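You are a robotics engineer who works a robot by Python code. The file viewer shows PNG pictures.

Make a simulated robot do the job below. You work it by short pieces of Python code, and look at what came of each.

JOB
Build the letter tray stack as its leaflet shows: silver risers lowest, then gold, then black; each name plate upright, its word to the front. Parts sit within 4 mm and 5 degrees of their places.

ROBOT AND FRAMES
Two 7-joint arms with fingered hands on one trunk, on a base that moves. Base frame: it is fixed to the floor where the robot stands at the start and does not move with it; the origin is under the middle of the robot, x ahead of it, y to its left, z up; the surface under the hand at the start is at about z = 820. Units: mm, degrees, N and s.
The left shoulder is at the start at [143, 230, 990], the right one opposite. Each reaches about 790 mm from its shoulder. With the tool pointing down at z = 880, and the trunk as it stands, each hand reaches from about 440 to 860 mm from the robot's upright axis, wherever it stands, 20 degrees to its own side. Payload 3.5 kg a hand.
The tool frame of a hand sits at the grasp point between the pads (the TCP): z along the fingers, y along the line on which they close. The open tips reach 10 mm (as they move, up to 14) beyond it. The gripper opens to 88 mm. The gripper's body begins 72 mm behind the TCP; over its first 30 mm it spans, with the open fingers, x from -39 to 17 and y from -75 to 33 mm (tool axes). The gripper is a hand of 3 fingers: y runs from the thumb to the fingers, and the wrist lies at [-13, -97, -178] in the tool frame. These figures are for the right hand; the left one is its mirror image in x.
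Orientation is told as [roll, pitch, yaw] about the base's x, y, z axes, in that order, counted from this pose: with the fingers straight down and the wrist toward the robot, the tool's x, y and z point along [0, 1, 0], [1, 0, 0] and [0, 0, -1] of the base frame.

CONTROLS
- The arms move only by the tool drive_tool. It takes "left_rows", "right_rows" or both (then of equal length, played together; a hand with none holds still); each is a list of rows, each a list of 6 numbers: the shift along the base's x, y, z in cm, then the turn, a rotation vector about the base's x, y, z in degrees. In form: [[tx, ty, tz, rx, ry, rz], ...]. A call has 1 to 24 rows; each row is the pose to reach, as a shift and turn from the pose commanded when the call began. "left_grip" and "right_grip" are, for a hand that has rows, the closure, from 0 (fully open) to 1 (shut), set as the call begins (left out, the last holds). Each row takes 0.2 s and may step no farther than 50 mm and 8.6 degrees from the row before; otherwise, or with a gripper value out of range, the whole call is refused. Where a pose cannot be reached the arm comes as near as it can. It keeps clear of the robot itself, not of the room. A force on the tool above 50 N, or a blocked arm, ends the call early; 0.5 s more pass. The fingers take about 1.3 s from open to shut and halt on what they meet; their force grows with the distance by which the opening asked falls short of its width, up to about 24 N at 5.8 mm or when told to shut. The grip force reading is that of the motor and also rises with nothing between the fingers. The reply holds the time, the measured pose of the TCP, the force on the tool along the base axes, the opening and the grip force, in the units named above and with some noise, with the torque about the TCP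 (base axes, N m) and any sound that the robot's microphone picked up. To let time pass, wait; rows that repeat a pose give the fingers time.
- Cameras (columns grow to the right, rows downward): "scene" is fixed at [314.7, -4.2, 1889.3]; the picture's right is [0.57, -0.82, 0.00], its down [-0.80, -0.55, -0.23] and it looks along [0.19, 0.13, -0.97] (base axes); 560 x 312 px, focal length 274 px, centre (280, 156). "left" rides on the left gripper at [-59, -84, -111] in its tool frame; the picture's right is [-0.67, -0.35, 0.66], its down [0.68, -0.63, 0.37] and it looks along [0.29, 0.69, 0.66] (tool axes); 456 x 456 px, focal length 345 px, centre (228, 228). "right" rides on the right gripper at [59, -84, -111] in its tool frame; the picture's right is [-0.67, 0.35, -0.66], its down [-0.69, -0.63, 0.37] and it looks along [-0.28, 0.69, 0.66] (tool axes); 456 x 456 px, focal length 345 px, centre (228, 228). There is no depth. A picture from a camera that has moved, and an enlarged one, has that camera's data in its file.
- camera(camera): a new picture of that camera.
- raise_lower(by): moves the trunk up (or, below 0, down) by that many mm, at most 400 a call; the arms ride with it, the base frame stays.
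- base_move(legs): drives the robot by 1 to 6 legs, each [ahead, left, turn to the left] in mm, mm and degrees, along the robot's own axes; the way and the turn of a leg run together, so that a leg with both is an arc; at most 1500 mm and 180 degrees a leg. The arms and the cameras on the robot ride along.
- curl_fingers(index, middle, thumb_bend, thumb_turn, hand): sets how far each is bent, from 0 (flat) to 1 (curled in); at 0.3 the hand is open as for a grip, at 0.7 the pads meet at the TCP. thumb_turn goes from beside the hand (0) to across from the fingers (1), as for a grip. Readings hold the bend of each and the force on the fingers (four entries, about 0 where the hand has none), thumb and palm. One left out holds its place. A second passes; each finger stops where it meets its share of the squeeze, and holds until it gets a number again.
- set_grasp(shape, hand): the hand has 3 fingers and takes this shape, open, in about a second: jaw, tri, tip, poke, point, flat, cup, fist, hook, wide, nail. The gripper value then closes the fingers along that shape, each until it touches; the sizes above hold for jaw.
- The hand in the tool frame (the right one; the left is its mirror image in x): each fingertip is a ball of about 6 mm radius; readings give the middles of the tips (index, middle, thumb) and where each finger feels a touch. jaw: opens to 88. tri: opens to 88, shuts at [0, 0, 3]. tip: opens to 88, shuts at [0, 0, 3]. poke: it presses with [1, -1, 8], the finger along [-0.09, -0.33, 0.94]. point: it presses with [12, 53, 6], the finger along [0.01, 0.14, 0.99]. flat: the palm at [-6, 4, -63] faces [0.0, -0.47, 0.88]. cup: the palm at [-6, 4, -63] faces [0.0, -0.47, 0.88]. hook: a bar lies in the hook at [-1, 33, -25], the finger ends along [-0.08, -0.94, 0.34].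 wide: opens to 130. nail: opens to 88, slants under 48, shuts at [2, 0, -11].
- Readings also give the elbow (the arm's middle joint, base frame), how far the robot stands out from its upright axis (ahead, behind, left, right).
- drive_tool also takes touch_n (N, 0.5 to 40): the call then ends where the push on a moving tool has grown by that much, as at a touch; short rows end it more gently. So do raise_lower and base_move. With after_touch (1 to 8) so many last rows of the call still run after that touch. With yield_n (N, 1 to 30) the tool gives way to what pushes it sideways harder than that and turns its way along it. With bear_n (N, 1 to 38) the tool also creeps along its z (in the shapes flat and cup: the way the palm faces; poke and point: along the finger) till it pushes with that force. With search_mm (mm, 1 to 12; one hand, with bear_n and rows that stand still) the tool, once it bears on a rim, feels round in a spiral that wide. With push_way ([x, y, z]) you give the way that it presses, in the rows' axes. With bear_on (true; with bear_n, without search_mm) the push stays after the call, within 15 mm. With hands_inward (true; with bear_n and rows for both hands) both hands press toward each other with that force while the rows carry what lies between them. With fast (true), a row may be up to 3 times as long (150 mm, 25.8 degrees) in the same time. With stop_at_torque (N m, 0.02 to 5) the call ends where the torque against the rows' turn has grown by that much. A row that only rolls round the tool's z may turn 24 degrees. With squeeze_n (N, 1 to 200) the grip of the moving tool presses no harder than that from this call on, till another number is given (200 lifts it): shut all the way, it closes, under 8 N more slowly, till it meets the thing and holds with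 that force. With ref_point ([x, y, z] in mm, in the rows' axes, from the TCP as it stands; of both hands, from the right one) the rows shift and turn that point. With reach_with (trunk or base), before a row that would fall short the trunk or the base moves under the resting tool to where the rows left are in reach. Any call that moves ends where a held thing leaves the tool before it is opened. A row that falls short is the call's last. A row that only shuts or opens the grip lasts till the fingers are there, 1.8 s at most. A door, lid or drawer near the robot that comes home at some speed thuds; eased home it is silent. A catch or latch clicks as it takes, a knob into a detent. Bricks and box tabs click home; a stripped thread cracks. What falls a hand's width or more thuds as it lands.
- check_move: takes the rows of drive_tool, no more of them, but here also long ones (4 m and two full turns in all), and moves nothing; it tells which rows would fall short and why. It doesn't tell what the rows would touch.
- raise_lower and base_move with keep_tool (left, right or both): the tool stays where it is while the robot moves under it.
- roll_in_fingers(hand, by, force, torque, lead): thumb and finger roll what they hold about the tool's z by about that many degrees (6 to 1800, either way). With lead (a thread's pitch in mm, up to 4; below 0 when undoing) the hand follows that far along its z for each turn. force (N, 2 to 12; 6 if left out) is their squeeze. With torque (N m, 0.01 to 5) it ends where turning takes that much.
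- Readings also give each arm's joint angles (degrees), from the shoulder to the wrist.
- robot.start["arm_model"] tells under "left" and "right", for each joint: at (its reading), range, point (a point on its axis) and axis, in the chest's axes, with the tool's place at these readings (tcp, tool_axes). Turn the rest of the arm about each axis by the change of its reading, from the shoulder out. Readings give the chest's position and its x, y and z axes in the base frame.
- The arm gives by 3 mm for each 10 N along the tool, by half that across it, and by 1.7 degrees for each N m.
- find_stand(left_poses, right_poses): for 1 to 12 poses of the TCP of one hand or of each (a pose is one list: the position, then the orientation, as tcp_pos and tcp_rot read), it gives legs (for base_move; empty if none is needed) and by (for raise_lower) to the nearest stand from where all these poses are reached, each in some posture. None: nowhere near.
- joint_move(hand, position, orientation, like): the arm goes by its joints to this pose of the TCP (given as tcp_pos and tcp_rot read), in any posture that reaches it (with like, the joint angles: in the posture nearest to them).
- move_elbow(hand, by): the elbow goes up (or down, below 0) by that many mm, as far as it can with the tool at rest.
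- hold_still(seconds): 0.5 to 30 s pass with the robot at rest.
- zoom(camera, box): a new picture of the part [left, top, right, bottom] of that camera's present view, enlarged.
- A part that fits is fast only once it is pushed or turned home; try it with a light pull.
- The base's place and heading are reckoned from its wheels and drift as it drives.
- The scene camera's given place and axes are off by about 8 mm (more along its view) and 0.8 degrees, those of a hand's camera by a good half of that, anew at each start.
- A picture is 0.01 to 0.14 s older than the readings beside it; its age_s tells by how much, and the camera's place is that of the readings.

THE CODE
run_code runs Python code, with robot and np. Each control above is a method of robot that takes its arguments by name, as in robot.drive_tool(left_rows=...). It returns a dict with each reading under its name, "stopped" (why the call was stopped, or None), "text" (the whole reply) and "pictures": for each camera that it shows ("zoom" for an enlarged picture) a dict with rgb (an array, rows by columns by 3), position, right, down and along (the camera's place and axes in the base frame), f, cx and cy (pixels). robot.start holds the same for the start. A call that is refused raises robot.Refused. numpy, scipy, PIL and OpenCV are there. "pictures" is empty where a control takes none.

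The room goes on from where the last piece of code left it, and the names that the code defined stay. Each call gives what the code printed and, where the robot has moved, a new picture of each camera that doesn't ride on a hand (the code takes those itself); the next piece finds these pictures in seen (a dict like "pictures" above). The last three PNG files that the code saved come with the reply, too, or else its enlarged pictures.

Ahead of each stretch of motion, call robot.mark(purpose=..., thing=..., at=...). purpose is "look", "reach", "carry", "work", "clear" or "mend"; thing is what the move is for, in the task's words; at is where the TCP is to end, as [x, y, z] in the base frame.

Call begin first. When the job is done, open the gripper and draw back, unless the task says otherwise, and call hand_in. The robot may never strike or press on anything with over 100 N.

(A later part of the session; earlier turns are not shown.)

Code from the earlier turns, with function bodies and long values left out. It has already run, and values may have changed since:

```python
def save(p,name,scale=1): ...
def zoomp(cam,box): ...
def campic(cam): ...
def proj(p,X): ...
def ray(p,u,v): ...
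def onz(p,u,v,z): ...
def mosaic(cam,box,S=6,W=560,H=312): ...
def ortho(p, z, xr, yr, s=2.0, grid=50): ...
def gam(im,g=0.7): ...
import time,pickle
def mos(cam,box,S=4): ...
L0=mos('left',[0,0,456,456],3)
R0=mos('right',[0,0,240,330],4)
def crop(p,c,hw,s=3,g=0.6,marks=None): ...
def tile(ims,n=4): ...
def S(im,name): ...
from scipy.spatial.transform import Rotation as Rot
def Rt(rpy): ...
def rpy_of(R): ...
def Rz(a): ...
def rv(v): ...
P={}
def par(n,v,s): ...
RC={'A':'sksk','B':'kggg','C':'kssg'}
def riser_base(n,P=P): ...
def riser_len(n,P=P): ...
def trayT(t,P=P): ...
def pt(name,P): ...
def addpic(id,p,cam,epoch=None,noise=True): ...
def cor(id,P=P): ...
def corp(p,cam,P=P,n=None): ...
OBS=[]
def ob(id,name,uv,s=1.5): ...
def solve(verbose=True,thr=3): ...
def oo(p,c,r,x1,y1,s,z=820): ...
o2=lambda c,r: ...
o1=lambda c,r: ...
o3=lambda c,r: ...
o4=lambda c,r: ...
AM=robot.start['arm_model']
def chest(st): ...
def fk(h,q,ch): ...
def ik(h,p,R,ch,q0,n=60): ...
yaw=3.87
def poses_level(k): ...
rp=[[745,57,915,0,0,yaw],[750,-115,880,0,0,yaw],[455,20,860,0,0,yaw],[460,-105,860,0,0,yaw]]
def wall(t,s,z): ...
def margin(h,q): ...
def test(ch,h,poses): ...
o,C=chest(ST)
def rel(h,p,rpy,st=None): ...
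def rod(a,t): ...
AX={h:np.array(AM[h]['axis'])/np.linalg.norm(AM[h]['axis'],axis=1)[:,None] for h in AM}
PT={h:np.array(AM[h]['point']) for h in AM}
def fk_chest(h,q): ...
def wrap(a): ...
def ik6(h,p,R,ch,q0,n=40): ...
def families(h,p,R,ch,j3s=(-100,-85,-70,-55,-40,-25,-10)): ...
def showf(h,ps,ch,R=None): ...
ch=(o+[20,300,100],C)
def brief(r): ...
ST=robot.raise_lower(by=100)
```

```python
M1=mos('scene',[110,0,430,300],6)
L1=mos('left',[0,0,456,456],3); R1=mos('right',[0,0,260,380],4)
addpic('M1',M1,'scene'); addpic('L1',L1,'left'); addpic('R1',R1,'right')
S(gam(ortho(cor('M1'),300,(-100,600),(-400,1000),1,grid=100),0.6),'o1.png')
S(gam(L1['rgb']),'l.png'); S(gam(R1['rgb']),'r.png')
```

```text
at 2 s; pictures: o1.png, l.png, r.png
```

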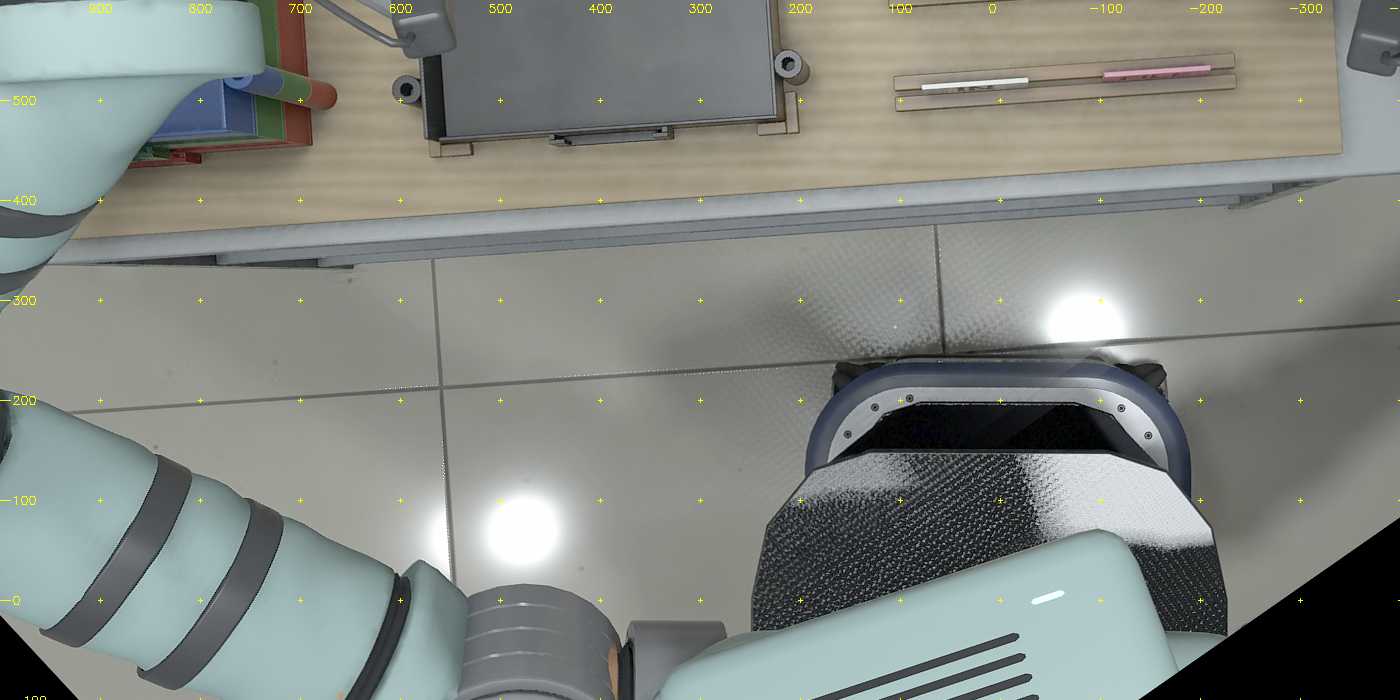

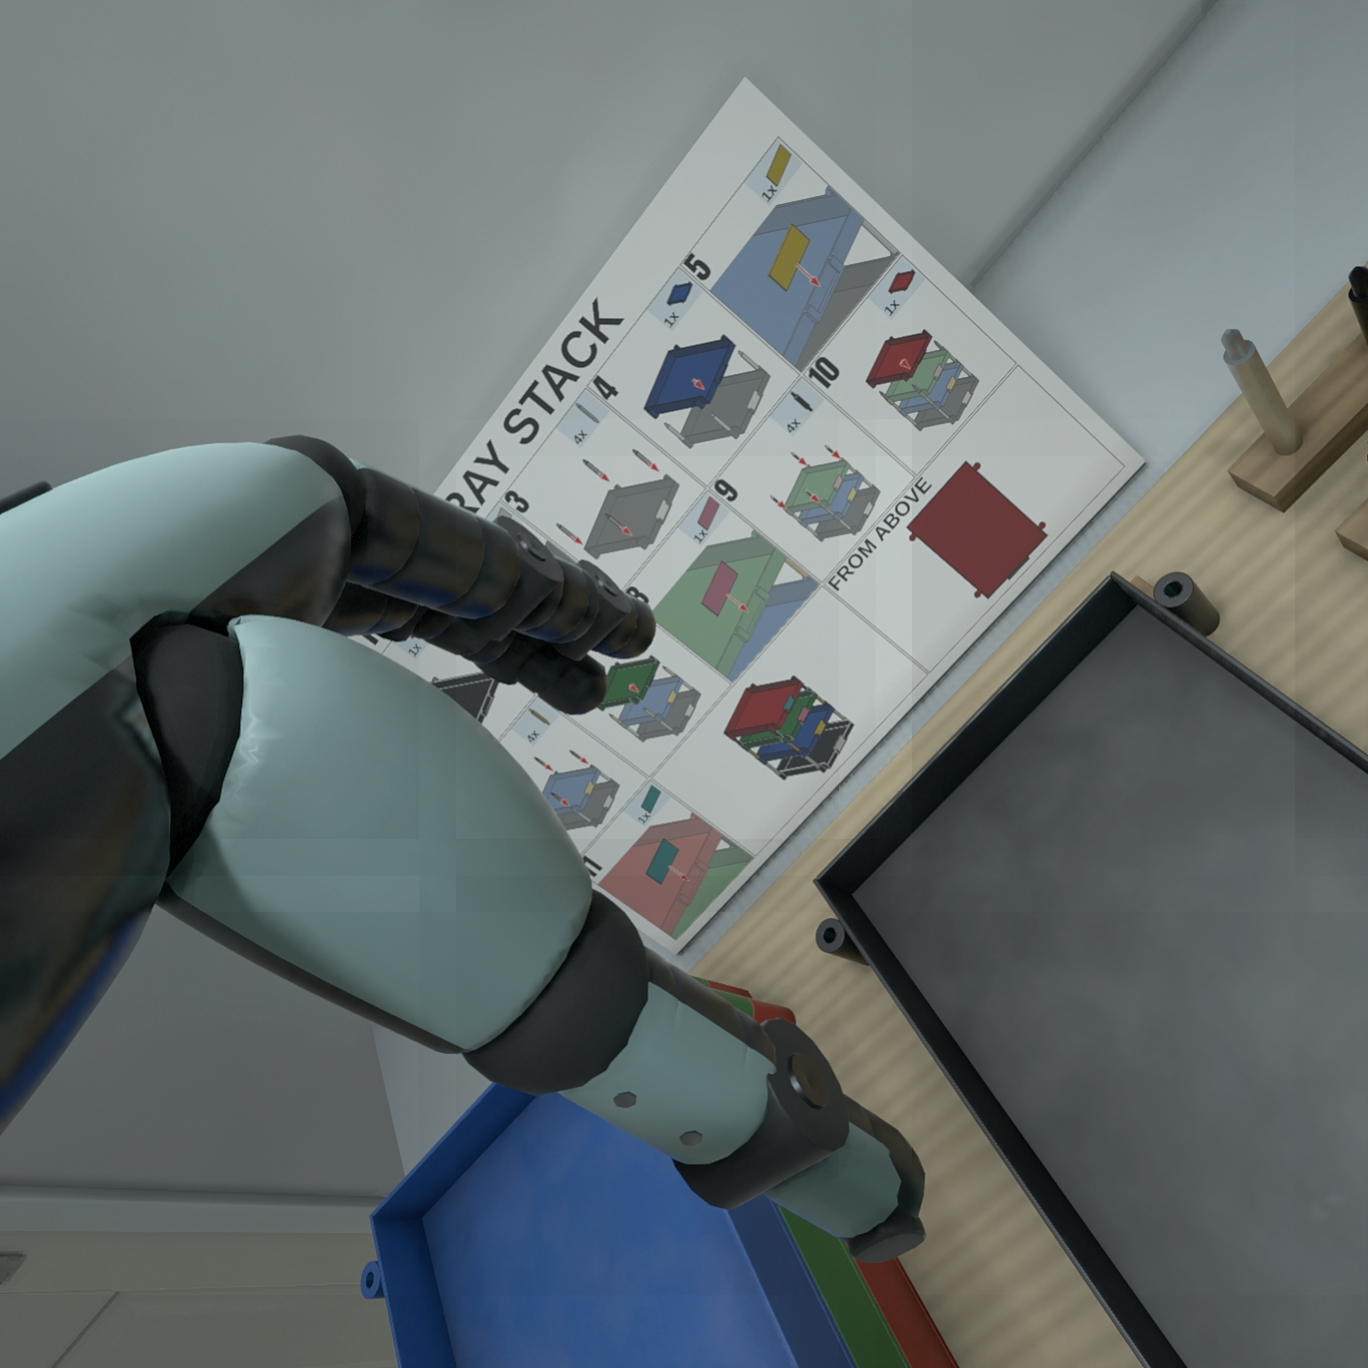

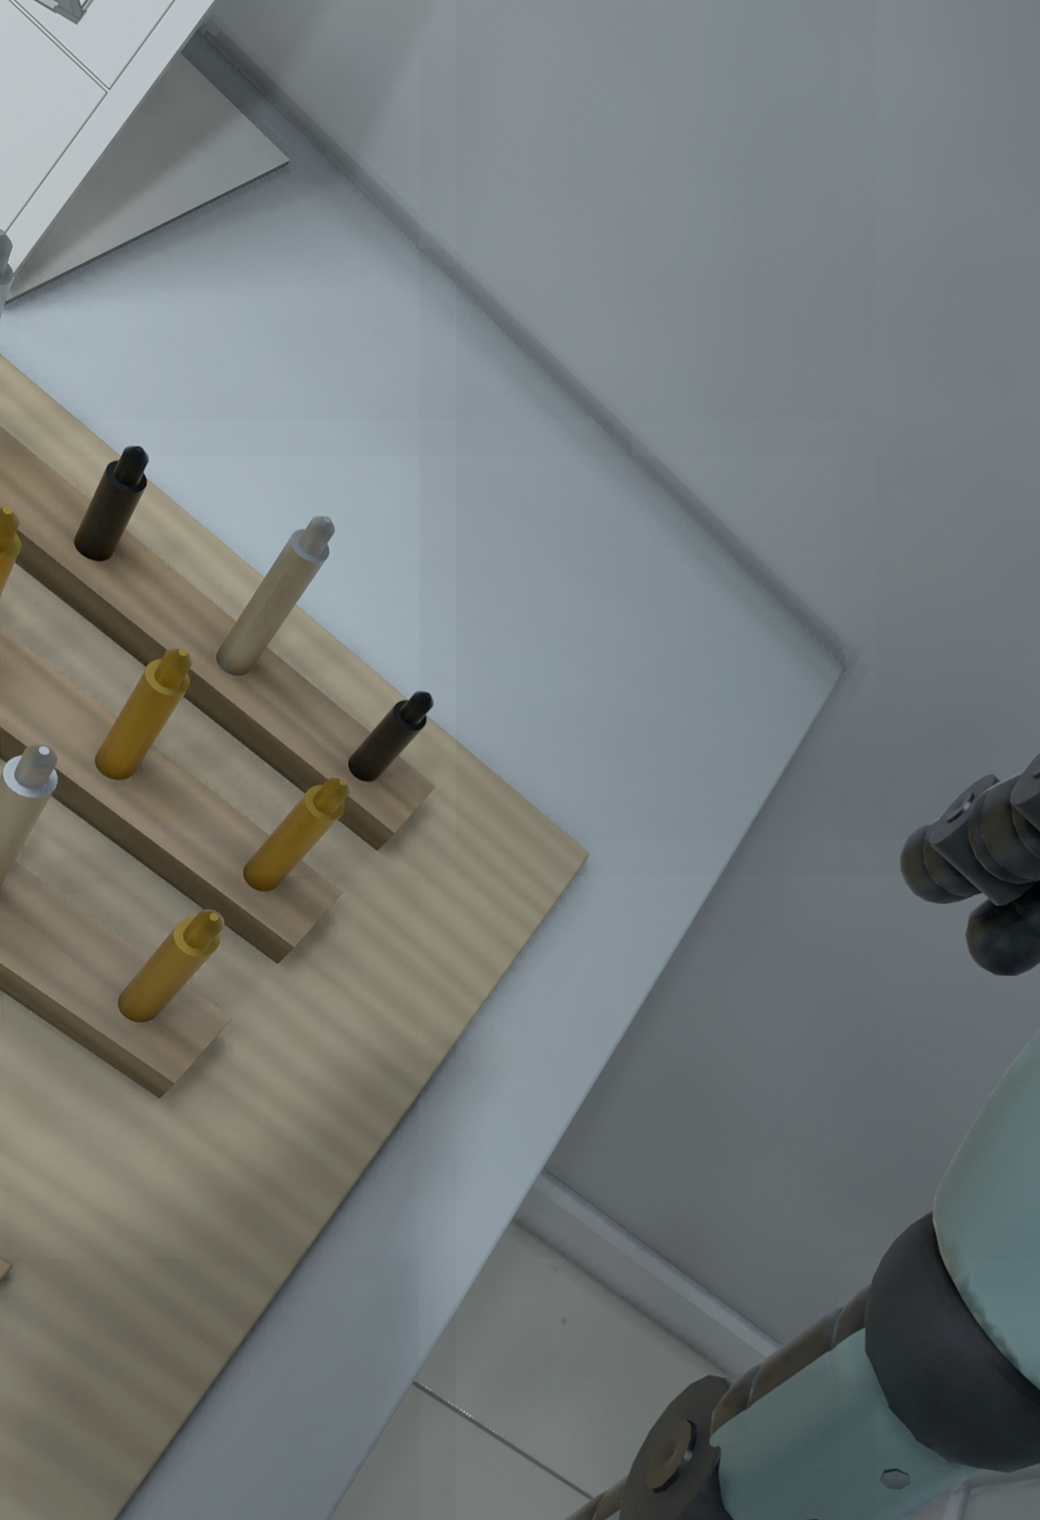

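```python
OBS[:]=[o for o in OBS if not(o[0]=='R0' and o[1]==('free','lf'))]
for n,c in dict(A2=(136,449),A3=(324,520),A4=(425,695),B2=(9,511),B3=(182,653),B4=(341,783),C3=(44,750),C4=(214,915)).items(): ob('R1',('tip',n),c)
for n,c in dict(C3=(30,778),C4=(198,935),B3=(167,677),A3=(311,545),A2=(126,475),B4=(324,802)).items(): ob('R1',('sh',n),c,2)
for rk,cs in dict(A=[(435,789),(394,835),(379,850)],B=[(341,895),(294,949),(279,963)],C=[(231,1019),(175,1084),(161,1098)]).items():
    for c,k in zip(cs,[(1,-1,1),(-1,-1,1),(-1,-1,0)]): ob('R1',('rk',rk)+k,c,2)
ob('R1',('onb','bc'),(589,855),2)
ob('L1',('tip','A1'),(1231,331)); ob('L1',('sh','A1'),(1239.5,351.5)); ob('L1',('tip','A2'),(1358,269))
ob('L1',('rk','A',1,1,1),(1228,471)); ob('L1',('rk','A',-1,1,1),(1277,497)); ob('L1',('rk','A',-1,1,0),(1284,511)); ob('L1',('rk','B',1,1,1),(1335,534))
ob('L1',('sock','black',1,-1),(1174.5,589.5),1); ob('L1',('sock','black',1,1),(830,935),1); ob('L1',('sock','blue',1,1),(371,1279.5),1)
ob('L1',('cor','black',1,1,1),(813,881)); ob('L1',('cor','black',1,-1,1),(1113,571)); ob('L1',('cor','blue',1,1,1),(370,1216)); ob('L1',('free','lf'),(1145,462),2)
par('lf2',[900,108,1100],60); ob('L1',('free','lf2'),(745,77),1.5); ob('M0',('free','lf2'),(1433,238),1.5)
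par('lf3',[782,510,824],30); ob('L1',('free','lf3'),(678,951),2); ob('M0',('free','lf3'),(735,365),2)
solve()
S(gam(ortho(cor('M1'),930,(370,480),(440,720),5,grid=50),0.6),'o1.png')
S(gam(ortho(cor('M1'),853,(390,440),(190,320),10,grid=10),0.55),'o2.png')
S(gam(ortho(cor('M1'),865,(430,550),(-160,90),5.5,grid=10),0.7),'o3.png')
```

```text
cam_scene [ 8.46  0.47 -9.43 -0.4  -0.46 -0.17] +- [2.82 2.65 4.04 0.11 0.12 0.23]
cam_left [ 1.72  1.17  3.61 -0.16  0.13  0.45] +- [2.3  2.33 2.4  0.21 0.17 0.18]
cam_right [ 0.15 -0.74 -3.33  0.38  0.03  0.07] +- [2.27 2.29 2.43 0.2  0.15 0.18]
zb [832.1] +- [3.41]
rack [676.46 -31.23   3.93] +- [2.73 2.39 0.24]
rackp [64.09 59.18] +- [0.36 0.32]
rackd [ 14.6  113.55  16.32] +- [0.13 0.61 0.38]
rl [79.89 62.17 44.11] +- [0.61 0.57 0.49]
pin [15.26] +- [0.29]
black [572.16 263.58   3.94  -0.    -0.     0.  ] +- [2.67 2.59 0.24 0.01 0.   0.  ]
blue [555.2  579.21   3.91  78.86   0.    -0.  ] +- [3.34 3.71 0.25 1.26 0.   0.  ]
tray [155.65 113.77  37.91 123.59 123.11] +- [0.86 0.65 1.13 0.68 0.68]
bc [ 805.   -204.87] +- [3.38 2.95]
lf [807.05 102.96 821.68] +- [3.74 2.78 4.51]
lf2 [ 952.9   113.06 1083.25] +- [4.06 3.11 3.1 ]
lf3 [773.49 512.   831.33] +- [5.6  5.59 8.29]
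rms 0.47903684793656687
at 2 s; pictures: o1.png, o2.png, o3.png
```

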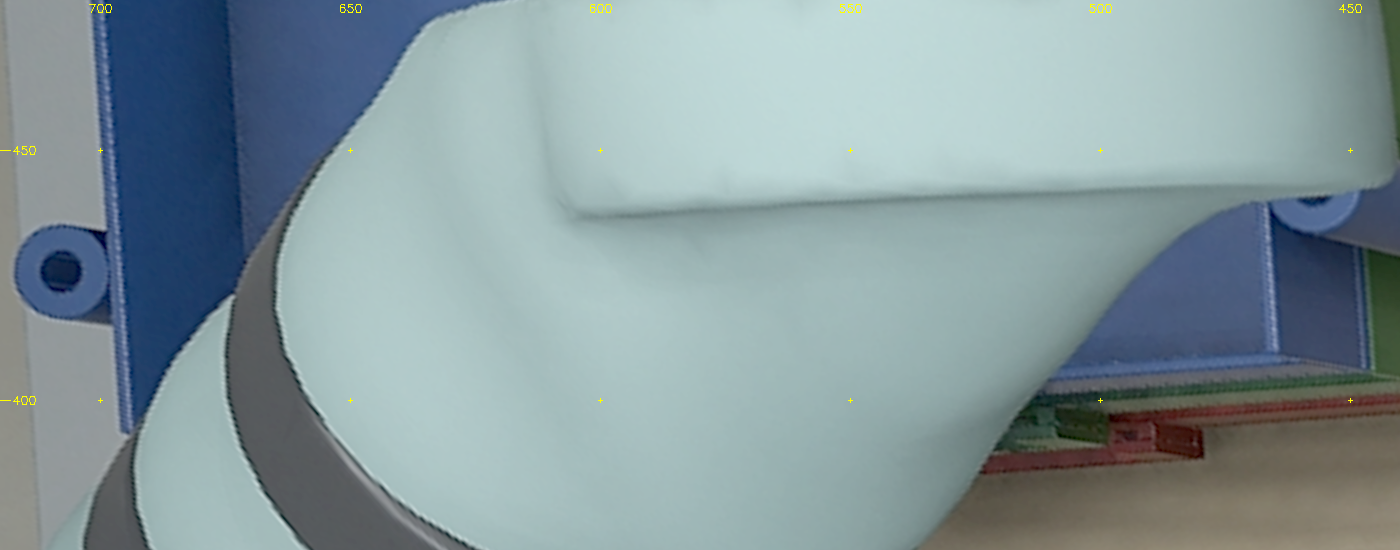

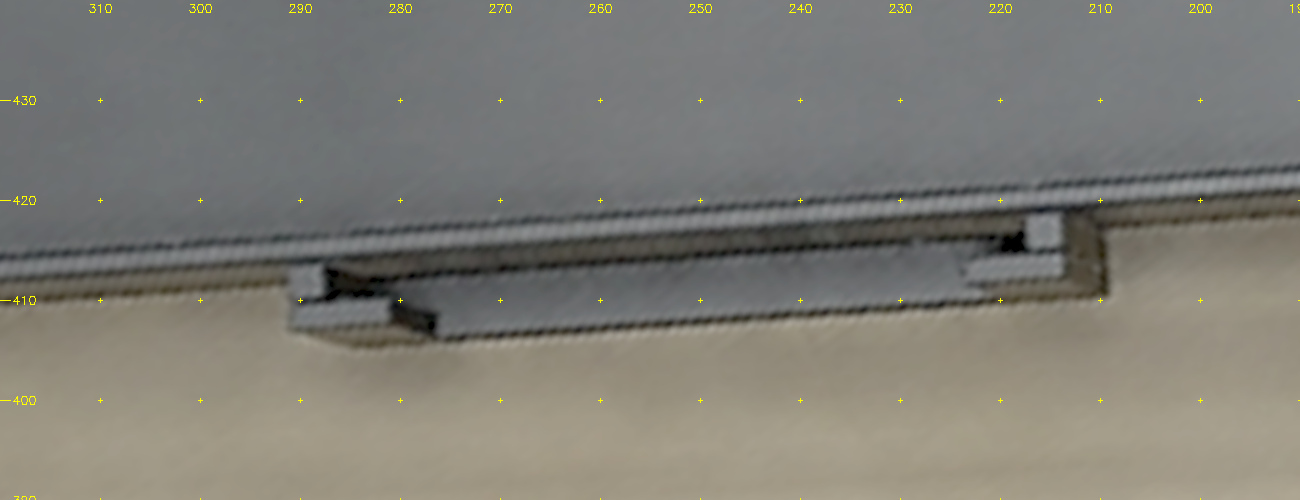

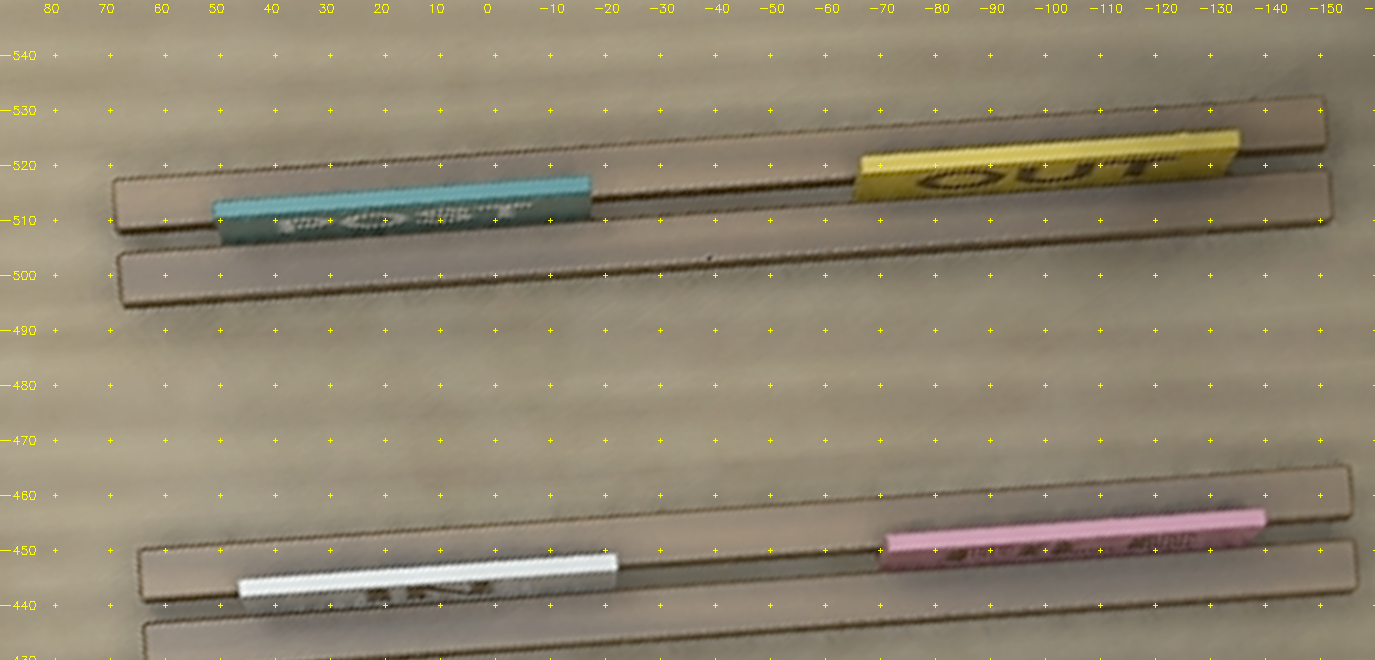

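```python
def chest_at(x,y,hd,t):
    tt=min(t,225); b=21.85-0.0973*tt; b=max(b,0)
    o=np.array([83.5-0.49*tt,0,978.7+1.145*tt+(t-tt)])
    return np.array([x,y,0])+Rz(hd)@o, Rz(hd)@rv([0,b,0])
def tp(t,v):
    o,R=trayT(t); return o+R@np.array(v,float)
yaw=3.93
ZB=832; LV=[0,119.5,221,304.5]
def best(h,ps,ch,j3s=(-100,-85,-70,-55,-40),R=None):
    R=Rt(ps[3:]) if R is None else R; res=[]
    q=None
    for j3 in j3s:
        for seed in ([[*q[:2],j3,*q[3:]]] if q is not None else [])+[[100,60,j3,95,110,-90,60]]:
            q_,e=ik6(h,np.array(ps[:3],float),R,ch,seed,25)
            if e<.5 and q_[5]<0 and q_[3]>0:
                q=q_; m=margin(h,q); m[3]=min(144-q[3],(q[3]-20)/2); m[5]=min(m[5],abs(q[5])-5); res.append((m.min(),int(np.argmin(m))+1,q)); break
    return max(res,key=lambda r:r[0]) if res else (-99,0,None)
def jobposes(k):
    J={}
    J['plate']=('right',[[447,12],[524,-101],[454,-105],[515,17]][k]+[860,0,0,yaw])
    J['hold']=('right',[*tp('black',[-158,0,LV[k]+33]),0,0,yaw])
    if k<3:
        for n in [a+str(i+1) for a in 'ABC' for i in range(4) if RC[a][i]=='sgk'[k]]:
            J[n]=('right',[*(riser_base(n)+[0,0,riser_len(n)-15]),0,0,yaw])
        for a in(1,-1):
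            for b in(1,-1): J['s%d%d'%(a,b)]=('right',[*tp('black',[a*123.6,b*123.1,LV[k]+40+P['rl'][k]]),0,0,yaw])
        J['tRp']=('right',[*tp('blue',[-154.5,-75,15-39.5*k]),0,0,yaw]); J['tLp']=('left',[*tp('blue',[154.5,75,20-39.5*k]),0,0,yaw])
        J['tRs']=('right',[*tp('black',[-154.5,-75,LV[k+1]+45]),0,0,yaw]); J['tLs']=('left',[*tp('black',[154.5,75,LV[k+1]+50]),0,0,yaw])
    return J
t0=time.time()
for st in [(50,250,4,100),(50,300,4,100),(55,350,4,100),(50,300,4,50),(50,300,4,170)]:
    ch=chest_at(*st); print(st)
    for k in range(4):
        print('  ',k,' '.join('%s:%d(%d)'%(n,*best(h,ps,ch)[:2]) for n,(h,ps) in jobposes(k).items()))
print(time.time()-t0)
```

```text
(50, 250, 4, 100)
   0 plate:-5(4) hold:6(7) A1:31(4) A3:28(4) C2:28(4) C3:32(4) s11:14(4) s1-1:34(4) s-11:26(7) s-1-1:-1(4) tRp:21(2) tLp:25(4) tRs:-1(4) tLs:23(4)
   1 plate:17(4) hold:6(4) B2:39(4) B3:37(4) B4:34(4) C4:39(4) s11:10(4) s1-1:31(4) s-11:32(1) s-1-1:4(4) tRp:18(2) tLp:24(4) tRs:7(4) tLs:18(4)
   2 plate:5(4) hold:14(4) A2:29(4) A4:24(4) B1:40(4) C1:27(4) s11:-99(0) s1-1:26(4) s-11:32(7) s-1-1:14(4) tRp:16(2) tLp:24(4) tRs:19(4) tLs:8(4)
   3 plate:8(4) hold:22(5)
(50, 300, 4, 100)
   0 plate:-2(4) hold:0(4) A1:31(4) A3:25(4) C2:31(4) C3:37(4) s11:22(4) s1-1:35(4) s-11:23(4) s-1-1:-4(4) tRp:24(7) tLp:28(4) tRs:-6(4) tLs:20(4)
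   1 plate:23(4) hold:0(4) B2:38(4) B3:35(4) B4:31(4) C4:39(4) s11:19(4) s1-1:32(4) s-11:27(4) s-1-1:1(4) tRp:20(7) tLp:27(4) tRs:3(4) tLs:14(4)
   2 plate:11(4) hold:7(4) A2:28(4) A4:20(4) B1:40(4) C1:28(4) s11:12(4) s1-1:28(4) s-11:31(5) s-1-1:12(4) tRp:16(7) tLp:27(4) tRs:16(4) tLs:0(4)
   3 plate:10(4) hold:19(4)
(55, 350, 4, 100)
   0 plate:1(4) hold:-7(4) A1:30(4) A3:23(4) C2:34(4) C3:41(4) s11:28(4) s1-1:36(4) s-11:13(4) s-1-1:-6(4) tRp:18(7) tLp:30(4) tRs:-10(4) tLs:16(4)
   1 plate:21(6) hold:-7(4) B2:37(4) B3:33(4) B4:28(4) C4:35(6) s11:25(4) s1-1:34(4) s-11:18(4) s-1-1:0(4) tRp:13(7) tLp:30(4) tRs:0(4) tLs:10(4)
   2 plate:15(6) hold:2(4) A2:27(4) A4:16(4) B1:39(4) C1:29(4) s11:20(4) s1-1:29(4) s-11:27(4) s-1-1:11(4) tRp:10(7) tLp:29(4) tRs:13(4) tLs:-99(0)
   3 plate:13(4) hold:14(5)
(50, 300, 4, 50)
   0 plate:-8(4) hold:-6(4) A1:34(4) A3:29(4) C2:26(4) C3:32(4) s11:25(4) s1-1:38(4) s-11:20(7) s-1-1:-6(4) tRp:18(7) tLp:31(4) tRs:-5(4) tLs:23(4)
   1 plate:17(4) hold:0(4) B2:41(4) B3:38(4) B4:34(4) C4:38(2) s11:20(4) s1-1:33(4) s-11:24(7) s-1-1:5(4) tRp:18(1) tLp:32(4) tRs:9(4) tLs:14(4)
   2 plate:6(4) hold:13(4) A2:33(4) A4:25(4) B1:37(4) C1:21(4) s11:10(4) s1-1:27(4) s-11:21(5) s-1-1:16(5) tRp:18(7) tLp:32(4) tRs:5(5) tLs:-99(0)
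   3 plate:3(4) hold:9(5)
(50, 300, 4, 170)
   0 plate:10(4) hold:13(4) A1:22(4) A3:16(4) C2:41(4) C3:38(4) s11:13(4) s1-1:29(4) s-11:24(7) s-1-1:3(4) tRp:23(7) tLp:19(4) tRs:-1(4) tLs:12(4)
   1 plate:35(4) hold:4(4) B2:31(4) B3:28(4) B4:23(4) C4:33(4) s11:14(4) s1-1:29(4) s-11:29(4) s-1-1:3(4) tRp:21(2) tLp:17(4) tRs:1(4) tLs:10(4)
   2 plate:23(4) hold:6(4) A2:18(4) A4:6(4) B1:32(4) C1:41(4) s11:10(4) s1-1:26(4) s-11:33(4) s-1-1:8(4) tRp:19(2) tLp:15(4) tRs:9(4) tLs:0(4)
   3 plate:23(4) hold:13(4)
3.1971781253814697
at 2 s; pictures: none, as the robot has not moved
```

```python
def boxdist(X,lo,hi): return np.linalg.norm(np.maximum(np.maximum(lo-X,X-hi),0),axis=-1)
def clear_arm(h,q,ch,top):
    p,R,pts,axs=fk(h,q,ch); o,Rb=trayT('black')
    s=np.linspace(0,1,12)[:,None]
    segs=[(pts[1],pts[3]),(pts[3],pts[5]),(pts[5],pts[6])]
    X=np.vstack([a+(b-a)*s for a,b in segs]); X=(X-o)@Rb
    return boxdist(X,np.array([-163,-132,0]),np.array([156,132,top-o[2]])).min()-55
for st in [(35,270,0),(20,270,-5),(35,240,0),(25,300,0)]:
  for t in (100,160,210):
    ch=chest_at(*st,t); print(st,t)
    for k in range(4):
        J=jobposes(k)
        s=' '.join('%s:%d(%d)'%(n,*best(h,ps,ch)[:2]) for n,(h,ps) in J.items())
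        if k in(1,2):
            fam=[q for q in families('right',J['tRp'][1][:3],Rt(J['tRp'][1][3:]),ch,(-100,-85,-70,-55)) if q[5]<0]
            s+=' clr '+str([int(clear_arm('right',q,ch,ZB+LV[k]+40+P['rl'][k]+15)) for q in fam])
        print('  ',k,s)
```

```text
(35, 270, 0) 100
   0 plate:1(4) hold:9(4) A1:25(4) A3:21(4) C2:37(4) C3:41(4) s11:8(4) s1-1:29(4) s-11:31(7) s-1-1:3(4) tRp:21(2) tLp:26(4) tRs:1(4) tLs:23(4)
   1 plate:25(4) hold:9(4) B2:35(4) B3:32(4) B4:29(4) C4:38(4) s11:1(4) s1-1:26(4) s-11:32(1) s-1-1:9(4) tRp:18(2) tLp:26(4) tRs:11(4) tLs:18(4) clr [37, 10, -19, 27]
   2 plate:12(4) hold:17(4) A2:23(4) A4:16(4) B1:36(4) C1:35(4) s11:-99(0) s1-1:21(4) s-11:35(1) s-1-1:19(4) tRp:16(2) tLp:25(4) tRs:22(4) tLs:7(4) clr [4, -22, -5, 39]
   3 plate:15(4) hold:26(5)
(35, 270, 0) 160
   0 plate:12(4) hold:21(4) A1:17(4) A3:11(4) C2:38(4) C3:36(4) s11:-99(0) s1-1:23(4) s-11:32(7) s-1-1:10(4) tRp:16(2) tLp:19(4) tRs:5(4) tLs:17(4)
   1 plate:36(4) hold:13(4) B2:28(4) B3:25(4) B4:21(4) C4:32(4) s11:-99(0) s1-1:23(4) s-11:36(7) s-1-1:10(4) tRp:13(2) tLp:17(4) tRs:9(4) tLs:15(4) clr [36, 23, 30, 48]
   2 plate:22(4) hold:16(4) A2:13(4) A4:-99(0) B1:29(4) C1:38(4) s11:-99(0) s1-1:20(4) s-11:39(1) s-1-1:16(4) tRp:11(2) tLp:15(4) tRs:17(4) tLs:7(4) clr [19, 20, 37, 53]
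   3 plate:26(4) hold:23(4)
(35, 270, 0) 210
   0 plate:24(4) hold:31(4) A1:2(4) A3:-99(0) C2:32(4) C3:30(4) s11:-99(0) s1-1:15(4) s-11:35(2) s-1-1:19(4) tRp:11(2) tLp:8(4) tRs:13(4) tLs:8(4)
   1 plate:37(4) hold:20(4) B2:20(4) B3:17(4) B4:11(4) C4:25(4) s11:-99(0) s1-1:18(4) s-11:39(7) s-1-1:15(4) tRp:8(2) tLp:3(4) tRs:12(4) tLs:9(4) clr [42, 38, 45, 53]
   2 plate:34(4) hold:18(4) A2:-99(0) A4:-99(0) B1:20(4) C1:32(4) s11:-99(0) s1-1:16(4) s-11:39(4) s-1-1:17(4) tRp:5(2) tLp:-99(0) tRs:16(4) tLs:2(4) clr [39, 42, 50, 53]
   3 plate:39(4) hold:22(4)
(20, 270, -5) 100
   0 plate:8(4) hold:16(4) A1:17(4) A3:12(4) C2:39(4) C3:37(4) s11:-99(0) s1-1:22(4) s-11:35(7) s-1-1:11(4) tRp:16(2) tLp:26(4) tRs:9(4) tLs:24(4)
   1 plate:32(4) hold:16(4) B2:29(4) B3:27(4) B4:23(4) C4:33(4) s11:-99(0) s1-1:19(4) s-11:38(7) s-1-1:16(4) tRp:14(2) tLp:26(4) tRs:17(4) tLs:19(4) clr [44, 26, 15, 38]
   2 plate:18(4) hold:23(4) A2:15(4) A4:3(4) B1:30(4) C1:40(4) s11:-99(0) s1-1:12(4) s-11:34(4) s-1-1:25(4) tRp:11(2) tLp:25(4) tRs:28(4) tLs:10(4) clr [31, 14, 28, 45]
   3 plate:22(4) hold:31(5)
(20, 270, -5) 160
   0 plate:19(4) hold:27(4) A1:4(4) A3:-99(0) C2:33(4) C3:31(4) s11:-99(0) s1-1:14(4) s-11:34(2) s-1-1:18(4) tRp:11(2) tLp:20(4) tRs:13(4) tLs:19(4)
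   1 plate:40(4) hold:20(4) B2:21(4) B3:18(4) B4:13(4) C4:27(4) s11:-99(0) s1-1:14(4) s-11:38(4) s-1-1:18(4) tRp:8(2) tLp:18(4) tRs:16(4) tLs:16(4) clr [44, 36, 40, 53]
   2 plate:29(4) hold:22(4) A2:-99(0) A4:-99(0) B1:22(4) C1:33(4) s11:-99(0) s1-1:10(4) s-11:35(4) s-1-1:23(4) tRp:5(2) tLp:16(4) tRs:24(4) tLs:10(4) clr [38, 38, 45, 53]
   3 plate:34(4) hold:29(4)
(20, 270, -5) 210
   0 plate:32(4) hold:37(4) A1:-99(0) A3:-99(0) C2:27(4) C3:24(4) s11:-99(0) s1-1:-4(4) s-11:30(2) s-1-1:27(4) tRp:5(2) tLp:10(4) tRs:20(4) tLs:10(4)
   1 plate:33(4) hold:27(4) B2:10(4) B3:5(4) B4:-99(0) C4:18(4) s11:-99(0) s1-1:5(4) s-11:36(4) s-1-1:23(4) tRp:2(2) tLp:6(4) tRs:18(4) tLs:11(4) clr [51, 49, 53, 53]
   2 plate:41(4) hold:25(4) A2:-99(0) A4:-99(0) B1:11(4) C1:26(4) s11:-99(0) s1-1:2(4) s-11:35(4) s-1-1:25(4) tRp:0(2) tLp:-99(0) tRs:23(4) tLs:6(4) clr [52, 53, 53, 53]
   3 plate:38(4) hold:28(4)
(35, 240, 0) 100
   0 plate:0(4) hold:14(4) A1:25(4) A3:22(4) C2:36(4) C3:39(4) s11:-99(0) s1-1:28(4) s-11:31(1) s-1-1:5(4) tRp:15(2) tLp:24(4) tRs:5(4) tLs:24(4)
   1 plate:22(4) hold:14(4) B2:35(4) B3:33(4) B4:30(4) C4:39(4) s11:-99(0) s1-1:25(4) s-11:31(1) s-1-1:11(4) tRp:13(2) tLp:24(4) tRs:14(4) tLs:19(4) clr [39, 19, -2, 30]
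   2 plate:8(4) hold:21(4) A2:24(4) A4:18(4) B1:35(4) C1:35(4) s11:-99(0) s1-1:20(4) s-11:34(1) s-1-1:20(4) tRp:10(2) tLp:23(4) tRs:25(5) tLs:10(4) clr [21, -2, 8, 39]
   3 plate:14(4) hold:27(5)
(35, 240, 0) 160
   0 plate:12(4) hold:24(4) A1:17(4) A3:13(4) C2:39(4) C3:37(4) s11:-99(0) s1-1:22(4) s-11:32(7) s-1-1:12(4) tRp:10(2) tLp:16(4) tRs:9(4) tLs:19(4)
   1 plate:33(4) hold:18(4) B2:29(4) B3:27(4) B4:23(4) C4:34(4) s11:-99(0) s1-1:22(4) s-11:37(7) s-1-1:12(4) tRp:7(2) tLp:15(4) tRs:12(4) tLs:17(4) clr [40, 31, 35, 47]
   2 plate:19(4) hold:20(4) A2:14(4) A4:4(4) B1:28(4) C1:38(4) s11:-99(0) s1-1:18(4) s-11:36(4) s-1-1:18(4) tRp:4(2) tLp:12(4) tRs:20(4) tLs:10(4) clr [33, 33, 40, 53]
   3 plate:26(4) hold:27(4)
(35, 240, 0) 210
   0 plate:24(4) hold:35(2) A1:1(4) A3:-99(0) C2:33(4) C3:31(4) s11:-99(0) s1-1:13(4) s-11:30(2) s-1-1:21(4) tRp:4(2) tLp:4(4) tRs:15(4) tLs:11(4)
   1 plate:39(4) hold:24(4) B2:21(4) B3:18(4) B4:14(4) C4:27(4) s11:-99(0) s1-1:16(4) s-11:35(2) s-1-1:17(4) tRp:1(2) tLp:-99(0) tRs:14(4) tLs:11(4) clr [47, 45, 49, 53]
   2 plate:31(4) hold:22(4) A2:-99(0) A4:-99(0) B1:20(4) C1:31(4) s11:-99(0) s1-1:15(4) s-11:35(4) s-1-1:19(4) tRp:-2(2) tLp:-99(0) tRs:18(4) tLs:6(4) clr [48, 50, 53, 53]
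   3 plate:38(4) hold:26(4)
(25, 300, 0) 100
   0 plate:4(4) hold:7(4) A1:23(4) A3:17(4) C2:41(4) C3:39(4) s11:12(4) s1-1:28(4) s-11:30(4) s-1-1:3(4) tRp:26(7) tLp:26(4) tRs:1(4) tLs:19(4)
   1 plate:30(4) hold:6(4) B2:32(4) B3:29(4) B4:25(4) C4:34(4) s11:7(4) s1-1:25(4) s-11:34(4) s-1-1:9(4) tRp:24(2) tLp:26(4) tRs:10(4) tLs:12(4) clr [35, 6, -24, 25]
   2 plate:18(4) hold:14(4) A2:20(4) A4:10(4) B1:34(4) C1:38(4) s11:-99(0) s1-1:20(4) s-11:37(5) s-1-1:19(4) tRp:22(2) tLp:25(4) tRs:22(4) tLs:-99(0) clr [-4, -28, -9, 39]
   3 plate:18(4) hold:25(4)
(25, 300, 0) 160
   0 plate:16(4) hold:18(4) A1:14(4) A3:4(4) C2:36(4) C3:33(4) s11:-99(0) s1-1:22(4) s-11:34(7) s-1-1:11(4) tRp:22(2) tLp:19(4) tRs:5(4) tLs:12(4)
   1 plate:41(4) hold:11(4) B2:25(4) B3:22(4) B4:17(4) C4:28(4) s11:-99(0) s1-1:22(4) s-11:36(4) s-1-1:11(4) tRp:19(2) tLp:17(4) tRs:9(4) tLs:8(4) clr [34, 20, 29, 48]
   2 plate:28(4) hold:13(4) A2:9(4) A4:-99(0) B1:27(4) C1:37(4) s11:-99(0) s1-1:18(4) s-11:40(4) s-1-1:16(4) tRp:17(2) tLp:15(4) tRs:17(4) tLs:-99(0) clr [10, 14, 36, 53]
   3 plate:30(4) hold:20(4)
(25, 300, 0) 210
   0 plate:27(4) hold:29(4) A1:-99(0) A3:-99(0) C2:30(4) C3:27(4) s11:-99(0) s1-1:13(4) s-11:40(4) s-1-1:19(4) tRp:17(2) tLp:8(4) tRs:12(4) tLs:-99(0)
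   1 plate:35(4) hold:18(4) B2:17(4) B3:12(4) B4:2(4) C4:21(4) s11:-99(0) s1-1:16(4) s-11:40(4) s-1-1:15(4) tRp:15(2) tLp:2(4) tRs:11(4) tLs:-99(0) clr [40, 36, 44, 53]
   2 plate:38(6) hold:16(4) A2:-99(0) A4:-99(0) B1:18(4) C1:30(4) s11:-99(0) s1-1:15(4) s-11:41(4) s-1-1:17(4) tRp:12(2) tLp:-99(0) tRs:16(4) tLs:-99(0) clr [35, 40, 50, 53]
   3 plate:41(4) hold:19(4)
at 2 s; pictures: none, as the robot has not moved
```

```python
for st in [(42,280),(30,280)]:
  print(st)
  for k in range(4):
    out=[]
    for n,(h,ps) in jobposes(k).items():
        if n[0] in 'ABC' and n!='A4': continue
        ps=np.array(ps,float); ps[:2]-=np.array(st)-[1.6,0.2]
        if n=='s11': ps[5]=30
        r=robot.find_stand(**{h+'_poses':[np.round(ps,1).tolist()]})
        out.append('%s:%s/%s'%(n,r['legs'],r['by']))
    print(k,' '.join(out))
```

```text
(42, 280)
0 plate:[]/0.0 hold:[]/0.0 s11:[[75.0, 75.0, 0.0]]/0.0 s1-1:[]/-100.0 s-11:[]/0.0 s-1-1:[]/0.0 tRp:[]/0.0 tLp:[]/-100.0 tRs:[]/0.0 tLs:[[75.0, 0.0, 0.0]]/0.0
1 plate:[]/0.0 hold:[]/0.0 s11:[[75.0, 75.0, 0.0]]/0.0 s1-1:[[75.0, 0.0, 0.0]]/0.0 s-11:[]/0.0 s-1-1:[]/0.0 tRp:[]/0.0 tLp:[]/-100.0 tRs:[]/0.0 tLs:[[75.0, 0.0, 0.0]]/0.0
2 plate:[]/0.0 hold:[]/0.0 A4:[[75.0, -75.0, 0.0]]/0.0 s11:[[75.0, 150.0, 0.0]]/0.0 s1-1:[[75.0, 0.0, 0.0]]/0.0 s-11:[]/0.0 s-1-1:[]/0.0 tRp:[]/0.0 tLp:[]/-100.0 tRs:[]/0.0 tLs:[[75.0, 0.0, 0.0], [0.0, 0.0, -15.0]]/0.0
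3 plate:[]/0.0 hold:[]/0.0
(30, 280)
0 plate:[]/0.0 hold:[]/0.0 s11:[[75.0, 75.0, 0.0]]/0.0 s1-1:[]/-100.0 s-11:[]/0.0 s-1-1:[]/0.0 tRp:[]/0.0 tLp:[[75.0, 0.0, 0.0]]/0.0 tRs:[]/0.0 tLs:[[75.0, 0.0, 0.0]]/0.0
1 plate:[]/0.0 hold:[]/0.0 s11:[[75.0, 150.0, 0.0]]/0.0 s1-1:[[75.0, 0.0, 0.0]]/0.0 s-11:[]/0.0 s-1-1:[]/0.0 tRp:[]/0.0 tLp:[]/-100.0 tRs:[]/0.0 tLs:[[75.0, -75.0, 0.0]]/0.0
2 plate:[]/0.0 hold:[]/0.0 A4:[[75.0, -75.0, 0.0]]/0.0 s11:[[75.0, 75.0, 0.0], [0.0, 0.0, 15.0]]/0.0 s1-1:[[75.0, 0.0, 0.0]]/0.0 s-11:[]/0.0 s-1-1:[]/0.0 tRp:[]/0.0 tLp:[]/-100.0 tRs:[]/0.0 tLs:[[75.0, 0.0, 0.0], [0.0, 0.0, -15.0]]/0.0
3 plate:[]/0.0 hold:[]/0.0
at 2 s; pictures: scene
```

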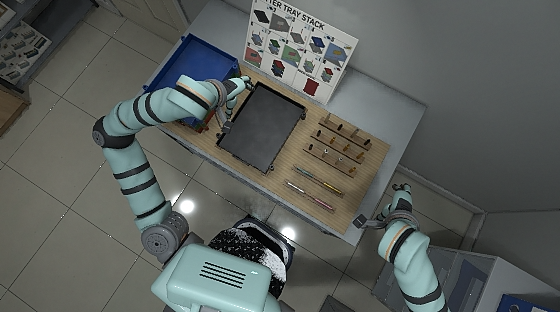

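```python
ch=chest(ST)
for h,ps in [('right',[664,-131,1054,0,0,4]),('right',[720,-131,1054,0,0,4]),('right',[760,-131,1054,0,0,4]),('right',[648,114,950,0,0,4]),('right',[648,114,1050,0,0,4]),('right',[648,114,1130,0,0,4]),('left',[683,68,1100,0,0,4]),('left',[683,68,1190,0,0,4]),('right',[383,-102,975,0,0,4]),('right',[375,-27,865,0,0,4]),('right',[375,-27,985,0,0,4]),('right',[375,-27,1170,0,0,4]),('right',[366,214,845,0,0,4])]:
    r=robot.check_move(**{h+'_rows':[rel(h,ps[:3],ps[3:])]}); b=best(h,ps,ch)
    print(h,ps,r['text'].split('\n')[0][:260],'|',None if b[2] is None else np.round(b[2]))
```

```text
right [664, -131, 1054, 0, 0, 4] every row is in reach | [115.  53. -85.  76. 105. -79.  71.]
right [720, -131, 1054, 0, 0, 4] every row is in reach | [114.  42. -85.  53. 108. -76.  57.]
right [760, -131, 1054, 0, 0, 4] right hand would fall short: row 1 (row 1: joint 7 at its end (1 is at the shoulder); short by 21.0 mm and 0.0 degrees; another posture of the arm reaches the last pose; with reach_with the robot looks for a place from which the rows are in reach) | [ 117.   24. -100.   16.  131.  -73.   33.]
right [648, 114, 950, 0, 0, 4] every row is in reach | [ 119.    9. -100.   46.  106.  -69.   83.]
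right [648, 114, 1050, 0, 0, 4] every row is in reach | [123.   9. -85.  37. 108. -84.  77.]
right [648, 114, 1130, 0, 0, 4] right hand would fall short: row 1 (row 1: the arm would meet the robot's body; short by 16.0 mm and 0.0 degrees; no clear posture reaches the last pose from here; it does with the base 100.0 mm ahead and 0.0 to the left; it does with the tool turned by [11.0, | None
left [683, 68, 1100, 0, 0, 4] every row is in reach | [121.  37. -85.  57. 110. -89.  78.]
left [683, 68, 1190, 0, 0, 4] every row is in reach | [130.  30. -85.  35. 120. -97.  67.]
right [383, -102, 975, 0, 0, 4] right hand would fall short: row 1 (row 1: joint 4, 5 at its end (1 is at the shoulder); short by 18.0 mm and 0.0 degrees; the last pose is in reach with the trunk moved by -50.0 mm; with reach_with the robot looks for a place from which the rows are in reach) | [  89.   57.  -55.  145.  112. -131.  144.]
right [375, -27, 865, 0, 0, 4] every row is in reach | [  77.   35.  -70.  137.   92. -141.  155.]
right [375, -27, 985, 0, 0, 4] every row is in reach | [ 108.   45.  -70.  137.  112. -123.  152.]
right [375, -27, 1170, 0, 0, 4] every row is in reach | [ 139.   56.  -70.  118.  138. -115.  129.]
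right [366, 214, 845, 0, 0, 4] every row is in reach | [ 106.   -5.  -85.   86.   89. -111.  148.]
at 2 s; pictures: scene
```

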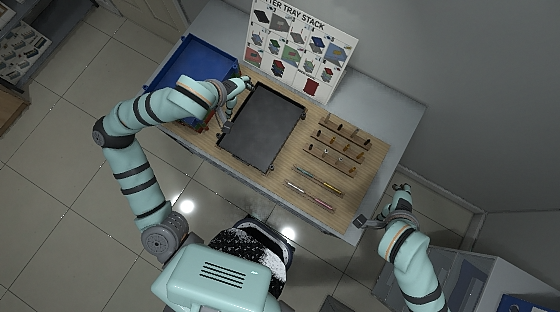

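```python
def toolT(st,h): return np.array(st[h+'_tcp_pos']),Rt(st[h+'_tcp_rot'])
def tips(st,h):
    p,R=toolT(st,h); return p+np.array(st[h+'_fingertips'])@R.T
def ballpts(q,c,r,n=40):
    d=c-q['position']; d/=np.linalg.norm(d); a=np.cross(d,[0,0,1.]); a/=np.linalg.norm(a); b=np.cross(d,a)
    t=np.linspace(0,2*np.pi,n,endpoint=False)[:,None]; return c+r*(a*np.cos(t)+b*np.sin(t))
ims=[]; TZ={}
for h,pid in(('right','R1'),('left','L1')):
    base=campic(h); T=tips(ST,h)
    print(h,(base['position']-toolT(ST,h)[0])@toolT(ST,h)[1])
    for i in range(3):
        uv=proj(base,T[i]); z=zoomp(h,[float(uv[0]-38),float(uv[1]-38),float(uv[0]+38),float(uv[1]+38)]); TZ[h,i]=z
        q=corp(z,h); ims.append(crop(z,(228,228),228,1,0.5,proj(q,ballpts(q,T[i],6))))
S(tile(ims,3),'c.png')
```

```text
right [  60.24  -82.09 -110.7 ]
left [ -58.32  -85.29 -110.51]
at 2 s; pictures: c.png
```

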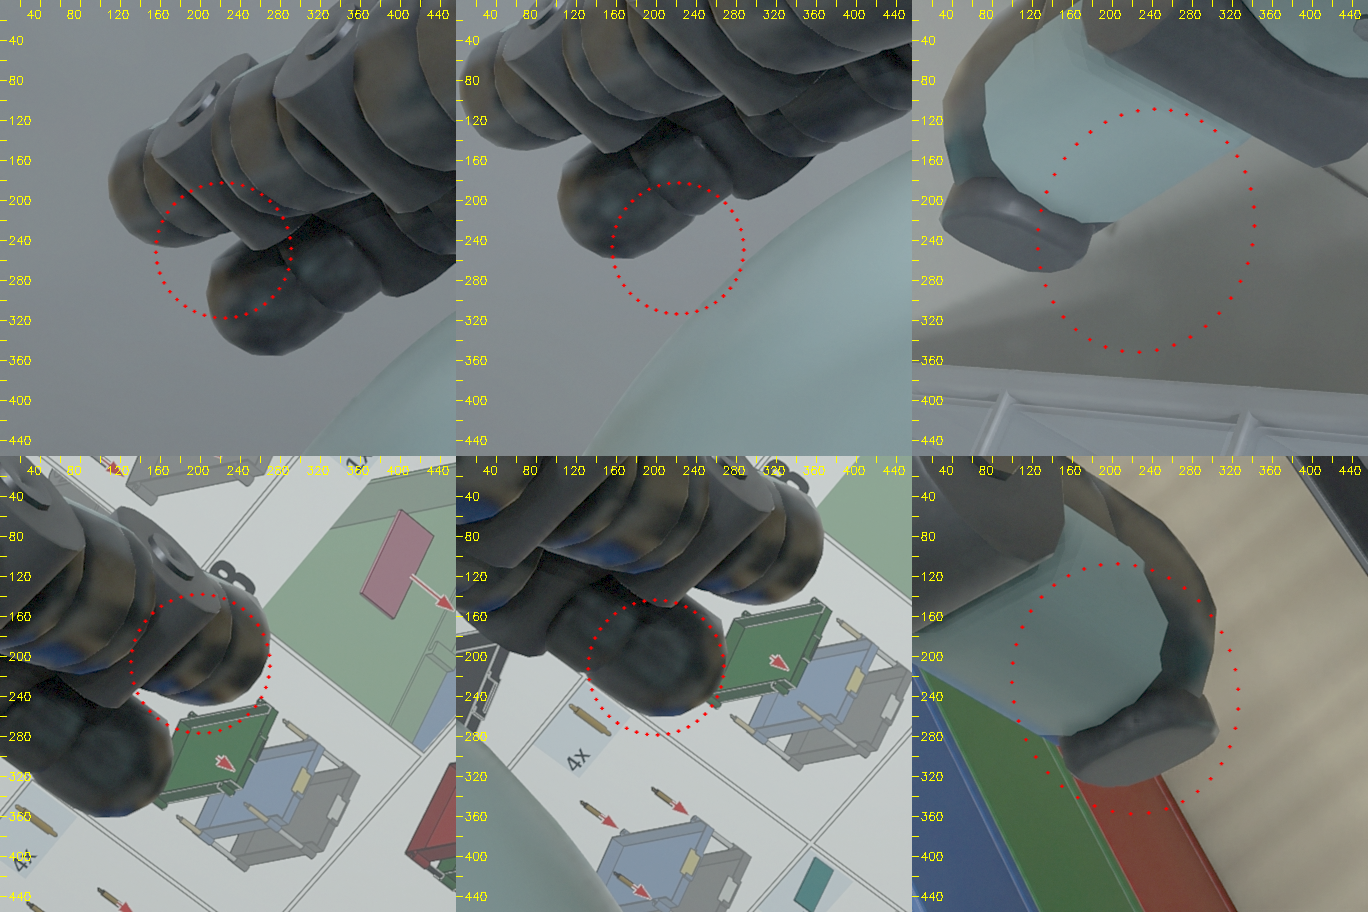

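```python
def cam_in_tool(p,st,h):
    o,R=toolT(st,h); return (p['position']-o)@R, np.array([p['right'],p['down'],p['along']])@R
CT={'left':[],'right':[]}
for h,p0,p1 in(('left',L0,L1),('right',R0,R1)):
    for p,st in((p0,robot.start),(p1,ST)):
        t,A=cam_in_tool(p,st,h); CT[h].append((t,A)); print(h,t,np.round(A,4).tolist())
print(L0['position'],L1['position'],R0['position'],R1['position'])
robot.mark(purpose='reach',thing='white name plate',at=[541,71,1209])
ST=robot.base_move(legs=[[44,280,0]])
print(ST['text'])
```

```text
left [ -60.29  -85.99 -111.6 ] [[-0.6695, -0.3475, 0.6566], [0.6856, -0.6291, 0.3661], [0.2859, 0.6953, 0.6594]]
left [ -58.32  -85.29 -110.51] [[-0.6715, -0.347, 0.6547], [0.6841, -0.6298, 0.3678], [0.2847, 0.6948, 0.6603]]
right [  58.35  -84.19 -110.15] [[-0.6726, 0.3452, -0.6546], [-0.6821, -0.6325, 0.3673], [-0.2872, 0.6935, 0.6608]]
right [  60.24  -82.09 -110.7 ] [[-0.6688, 0.3513, -0.6552], [-0.6869, -0.6291, 0.3639], [-0.2843, 0.6934, 0.662]]
[ 413.6  192.8 1245.9] [ 415.3  192.8 1343.2] [ 411.7 -149.6 1222.9] [ 415.1 -149.  1320.3]
clock: 4.4
left_tcp_pos: [541.4, 534.7, 1234.2]
left_tcp_rot: [0.0, 0.0, 0.4]
left_contact_force: [0.4, 0.0, -0.7]
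left_ft_torque: [0.01, -0.04, 0.04]
left_gripper_width: 87.5
left_grasp_force: 0.0
left_shape: jaw
left_bend: [0.3, 0.3, 0.3, 0.97]
left_finger forces: [0.0, 0.0, 0.0, 0.0, 0.1, 0.0]
left_fingertips: [[-4.8, 48.7, 2.2], [8.9, 49.7, 2.9], [-0.6, -50.1, 1.8]]
left_joint angles: [126.7, 81.8, -66.6, 97.9, 134.8, -117.6, 86.0]
left_elbow: [284.1, 729.9, 1257.4]
right_tcp_pos: [544.1, 74.6, 1210.9]
right_tcp_rot: [0.1, 0.1, 0.4]
right_contact_force: [0.1, 0.6, 0.6]
right_ft_torque: [0.01, -0.02, 0.04]
right_gripper_width: 87.7
right_grasp_force: 0.0
right_shape: jaw
right_bend: [0.3, 0.3, 0.3, 0.97]
right_finger forces: [0.1, 0.1, 0.0, 0.0, 0.0, 0.0]
right_fingertips: [[4.9, 47.9, 1.9], [-9.3, 50.1, 2.7], [-0.5, -49.5, 0.6]]
right_joint angles: [129.6, 78.6, -72.2, 103.0, -121.2, 112.1, -162.0]
right_elbow: [301.0, -154.6, 1267.1]
trunk travel left (down, up): [-174.0, 280.0]
robot x, y, heading: [41.8, 279.9, 0.3]
stands out: [563.0, 240.0, 516.0, 502.0]
chest position: [80.5, 281.7, 1093.6]
chest axes: [[0.9778, 0.0055, -0.2094], [-0.0057, 1.0, -0.0002], [0.2094, 0.0014, 0.9778]]
at 4 s; pictures: scene
```

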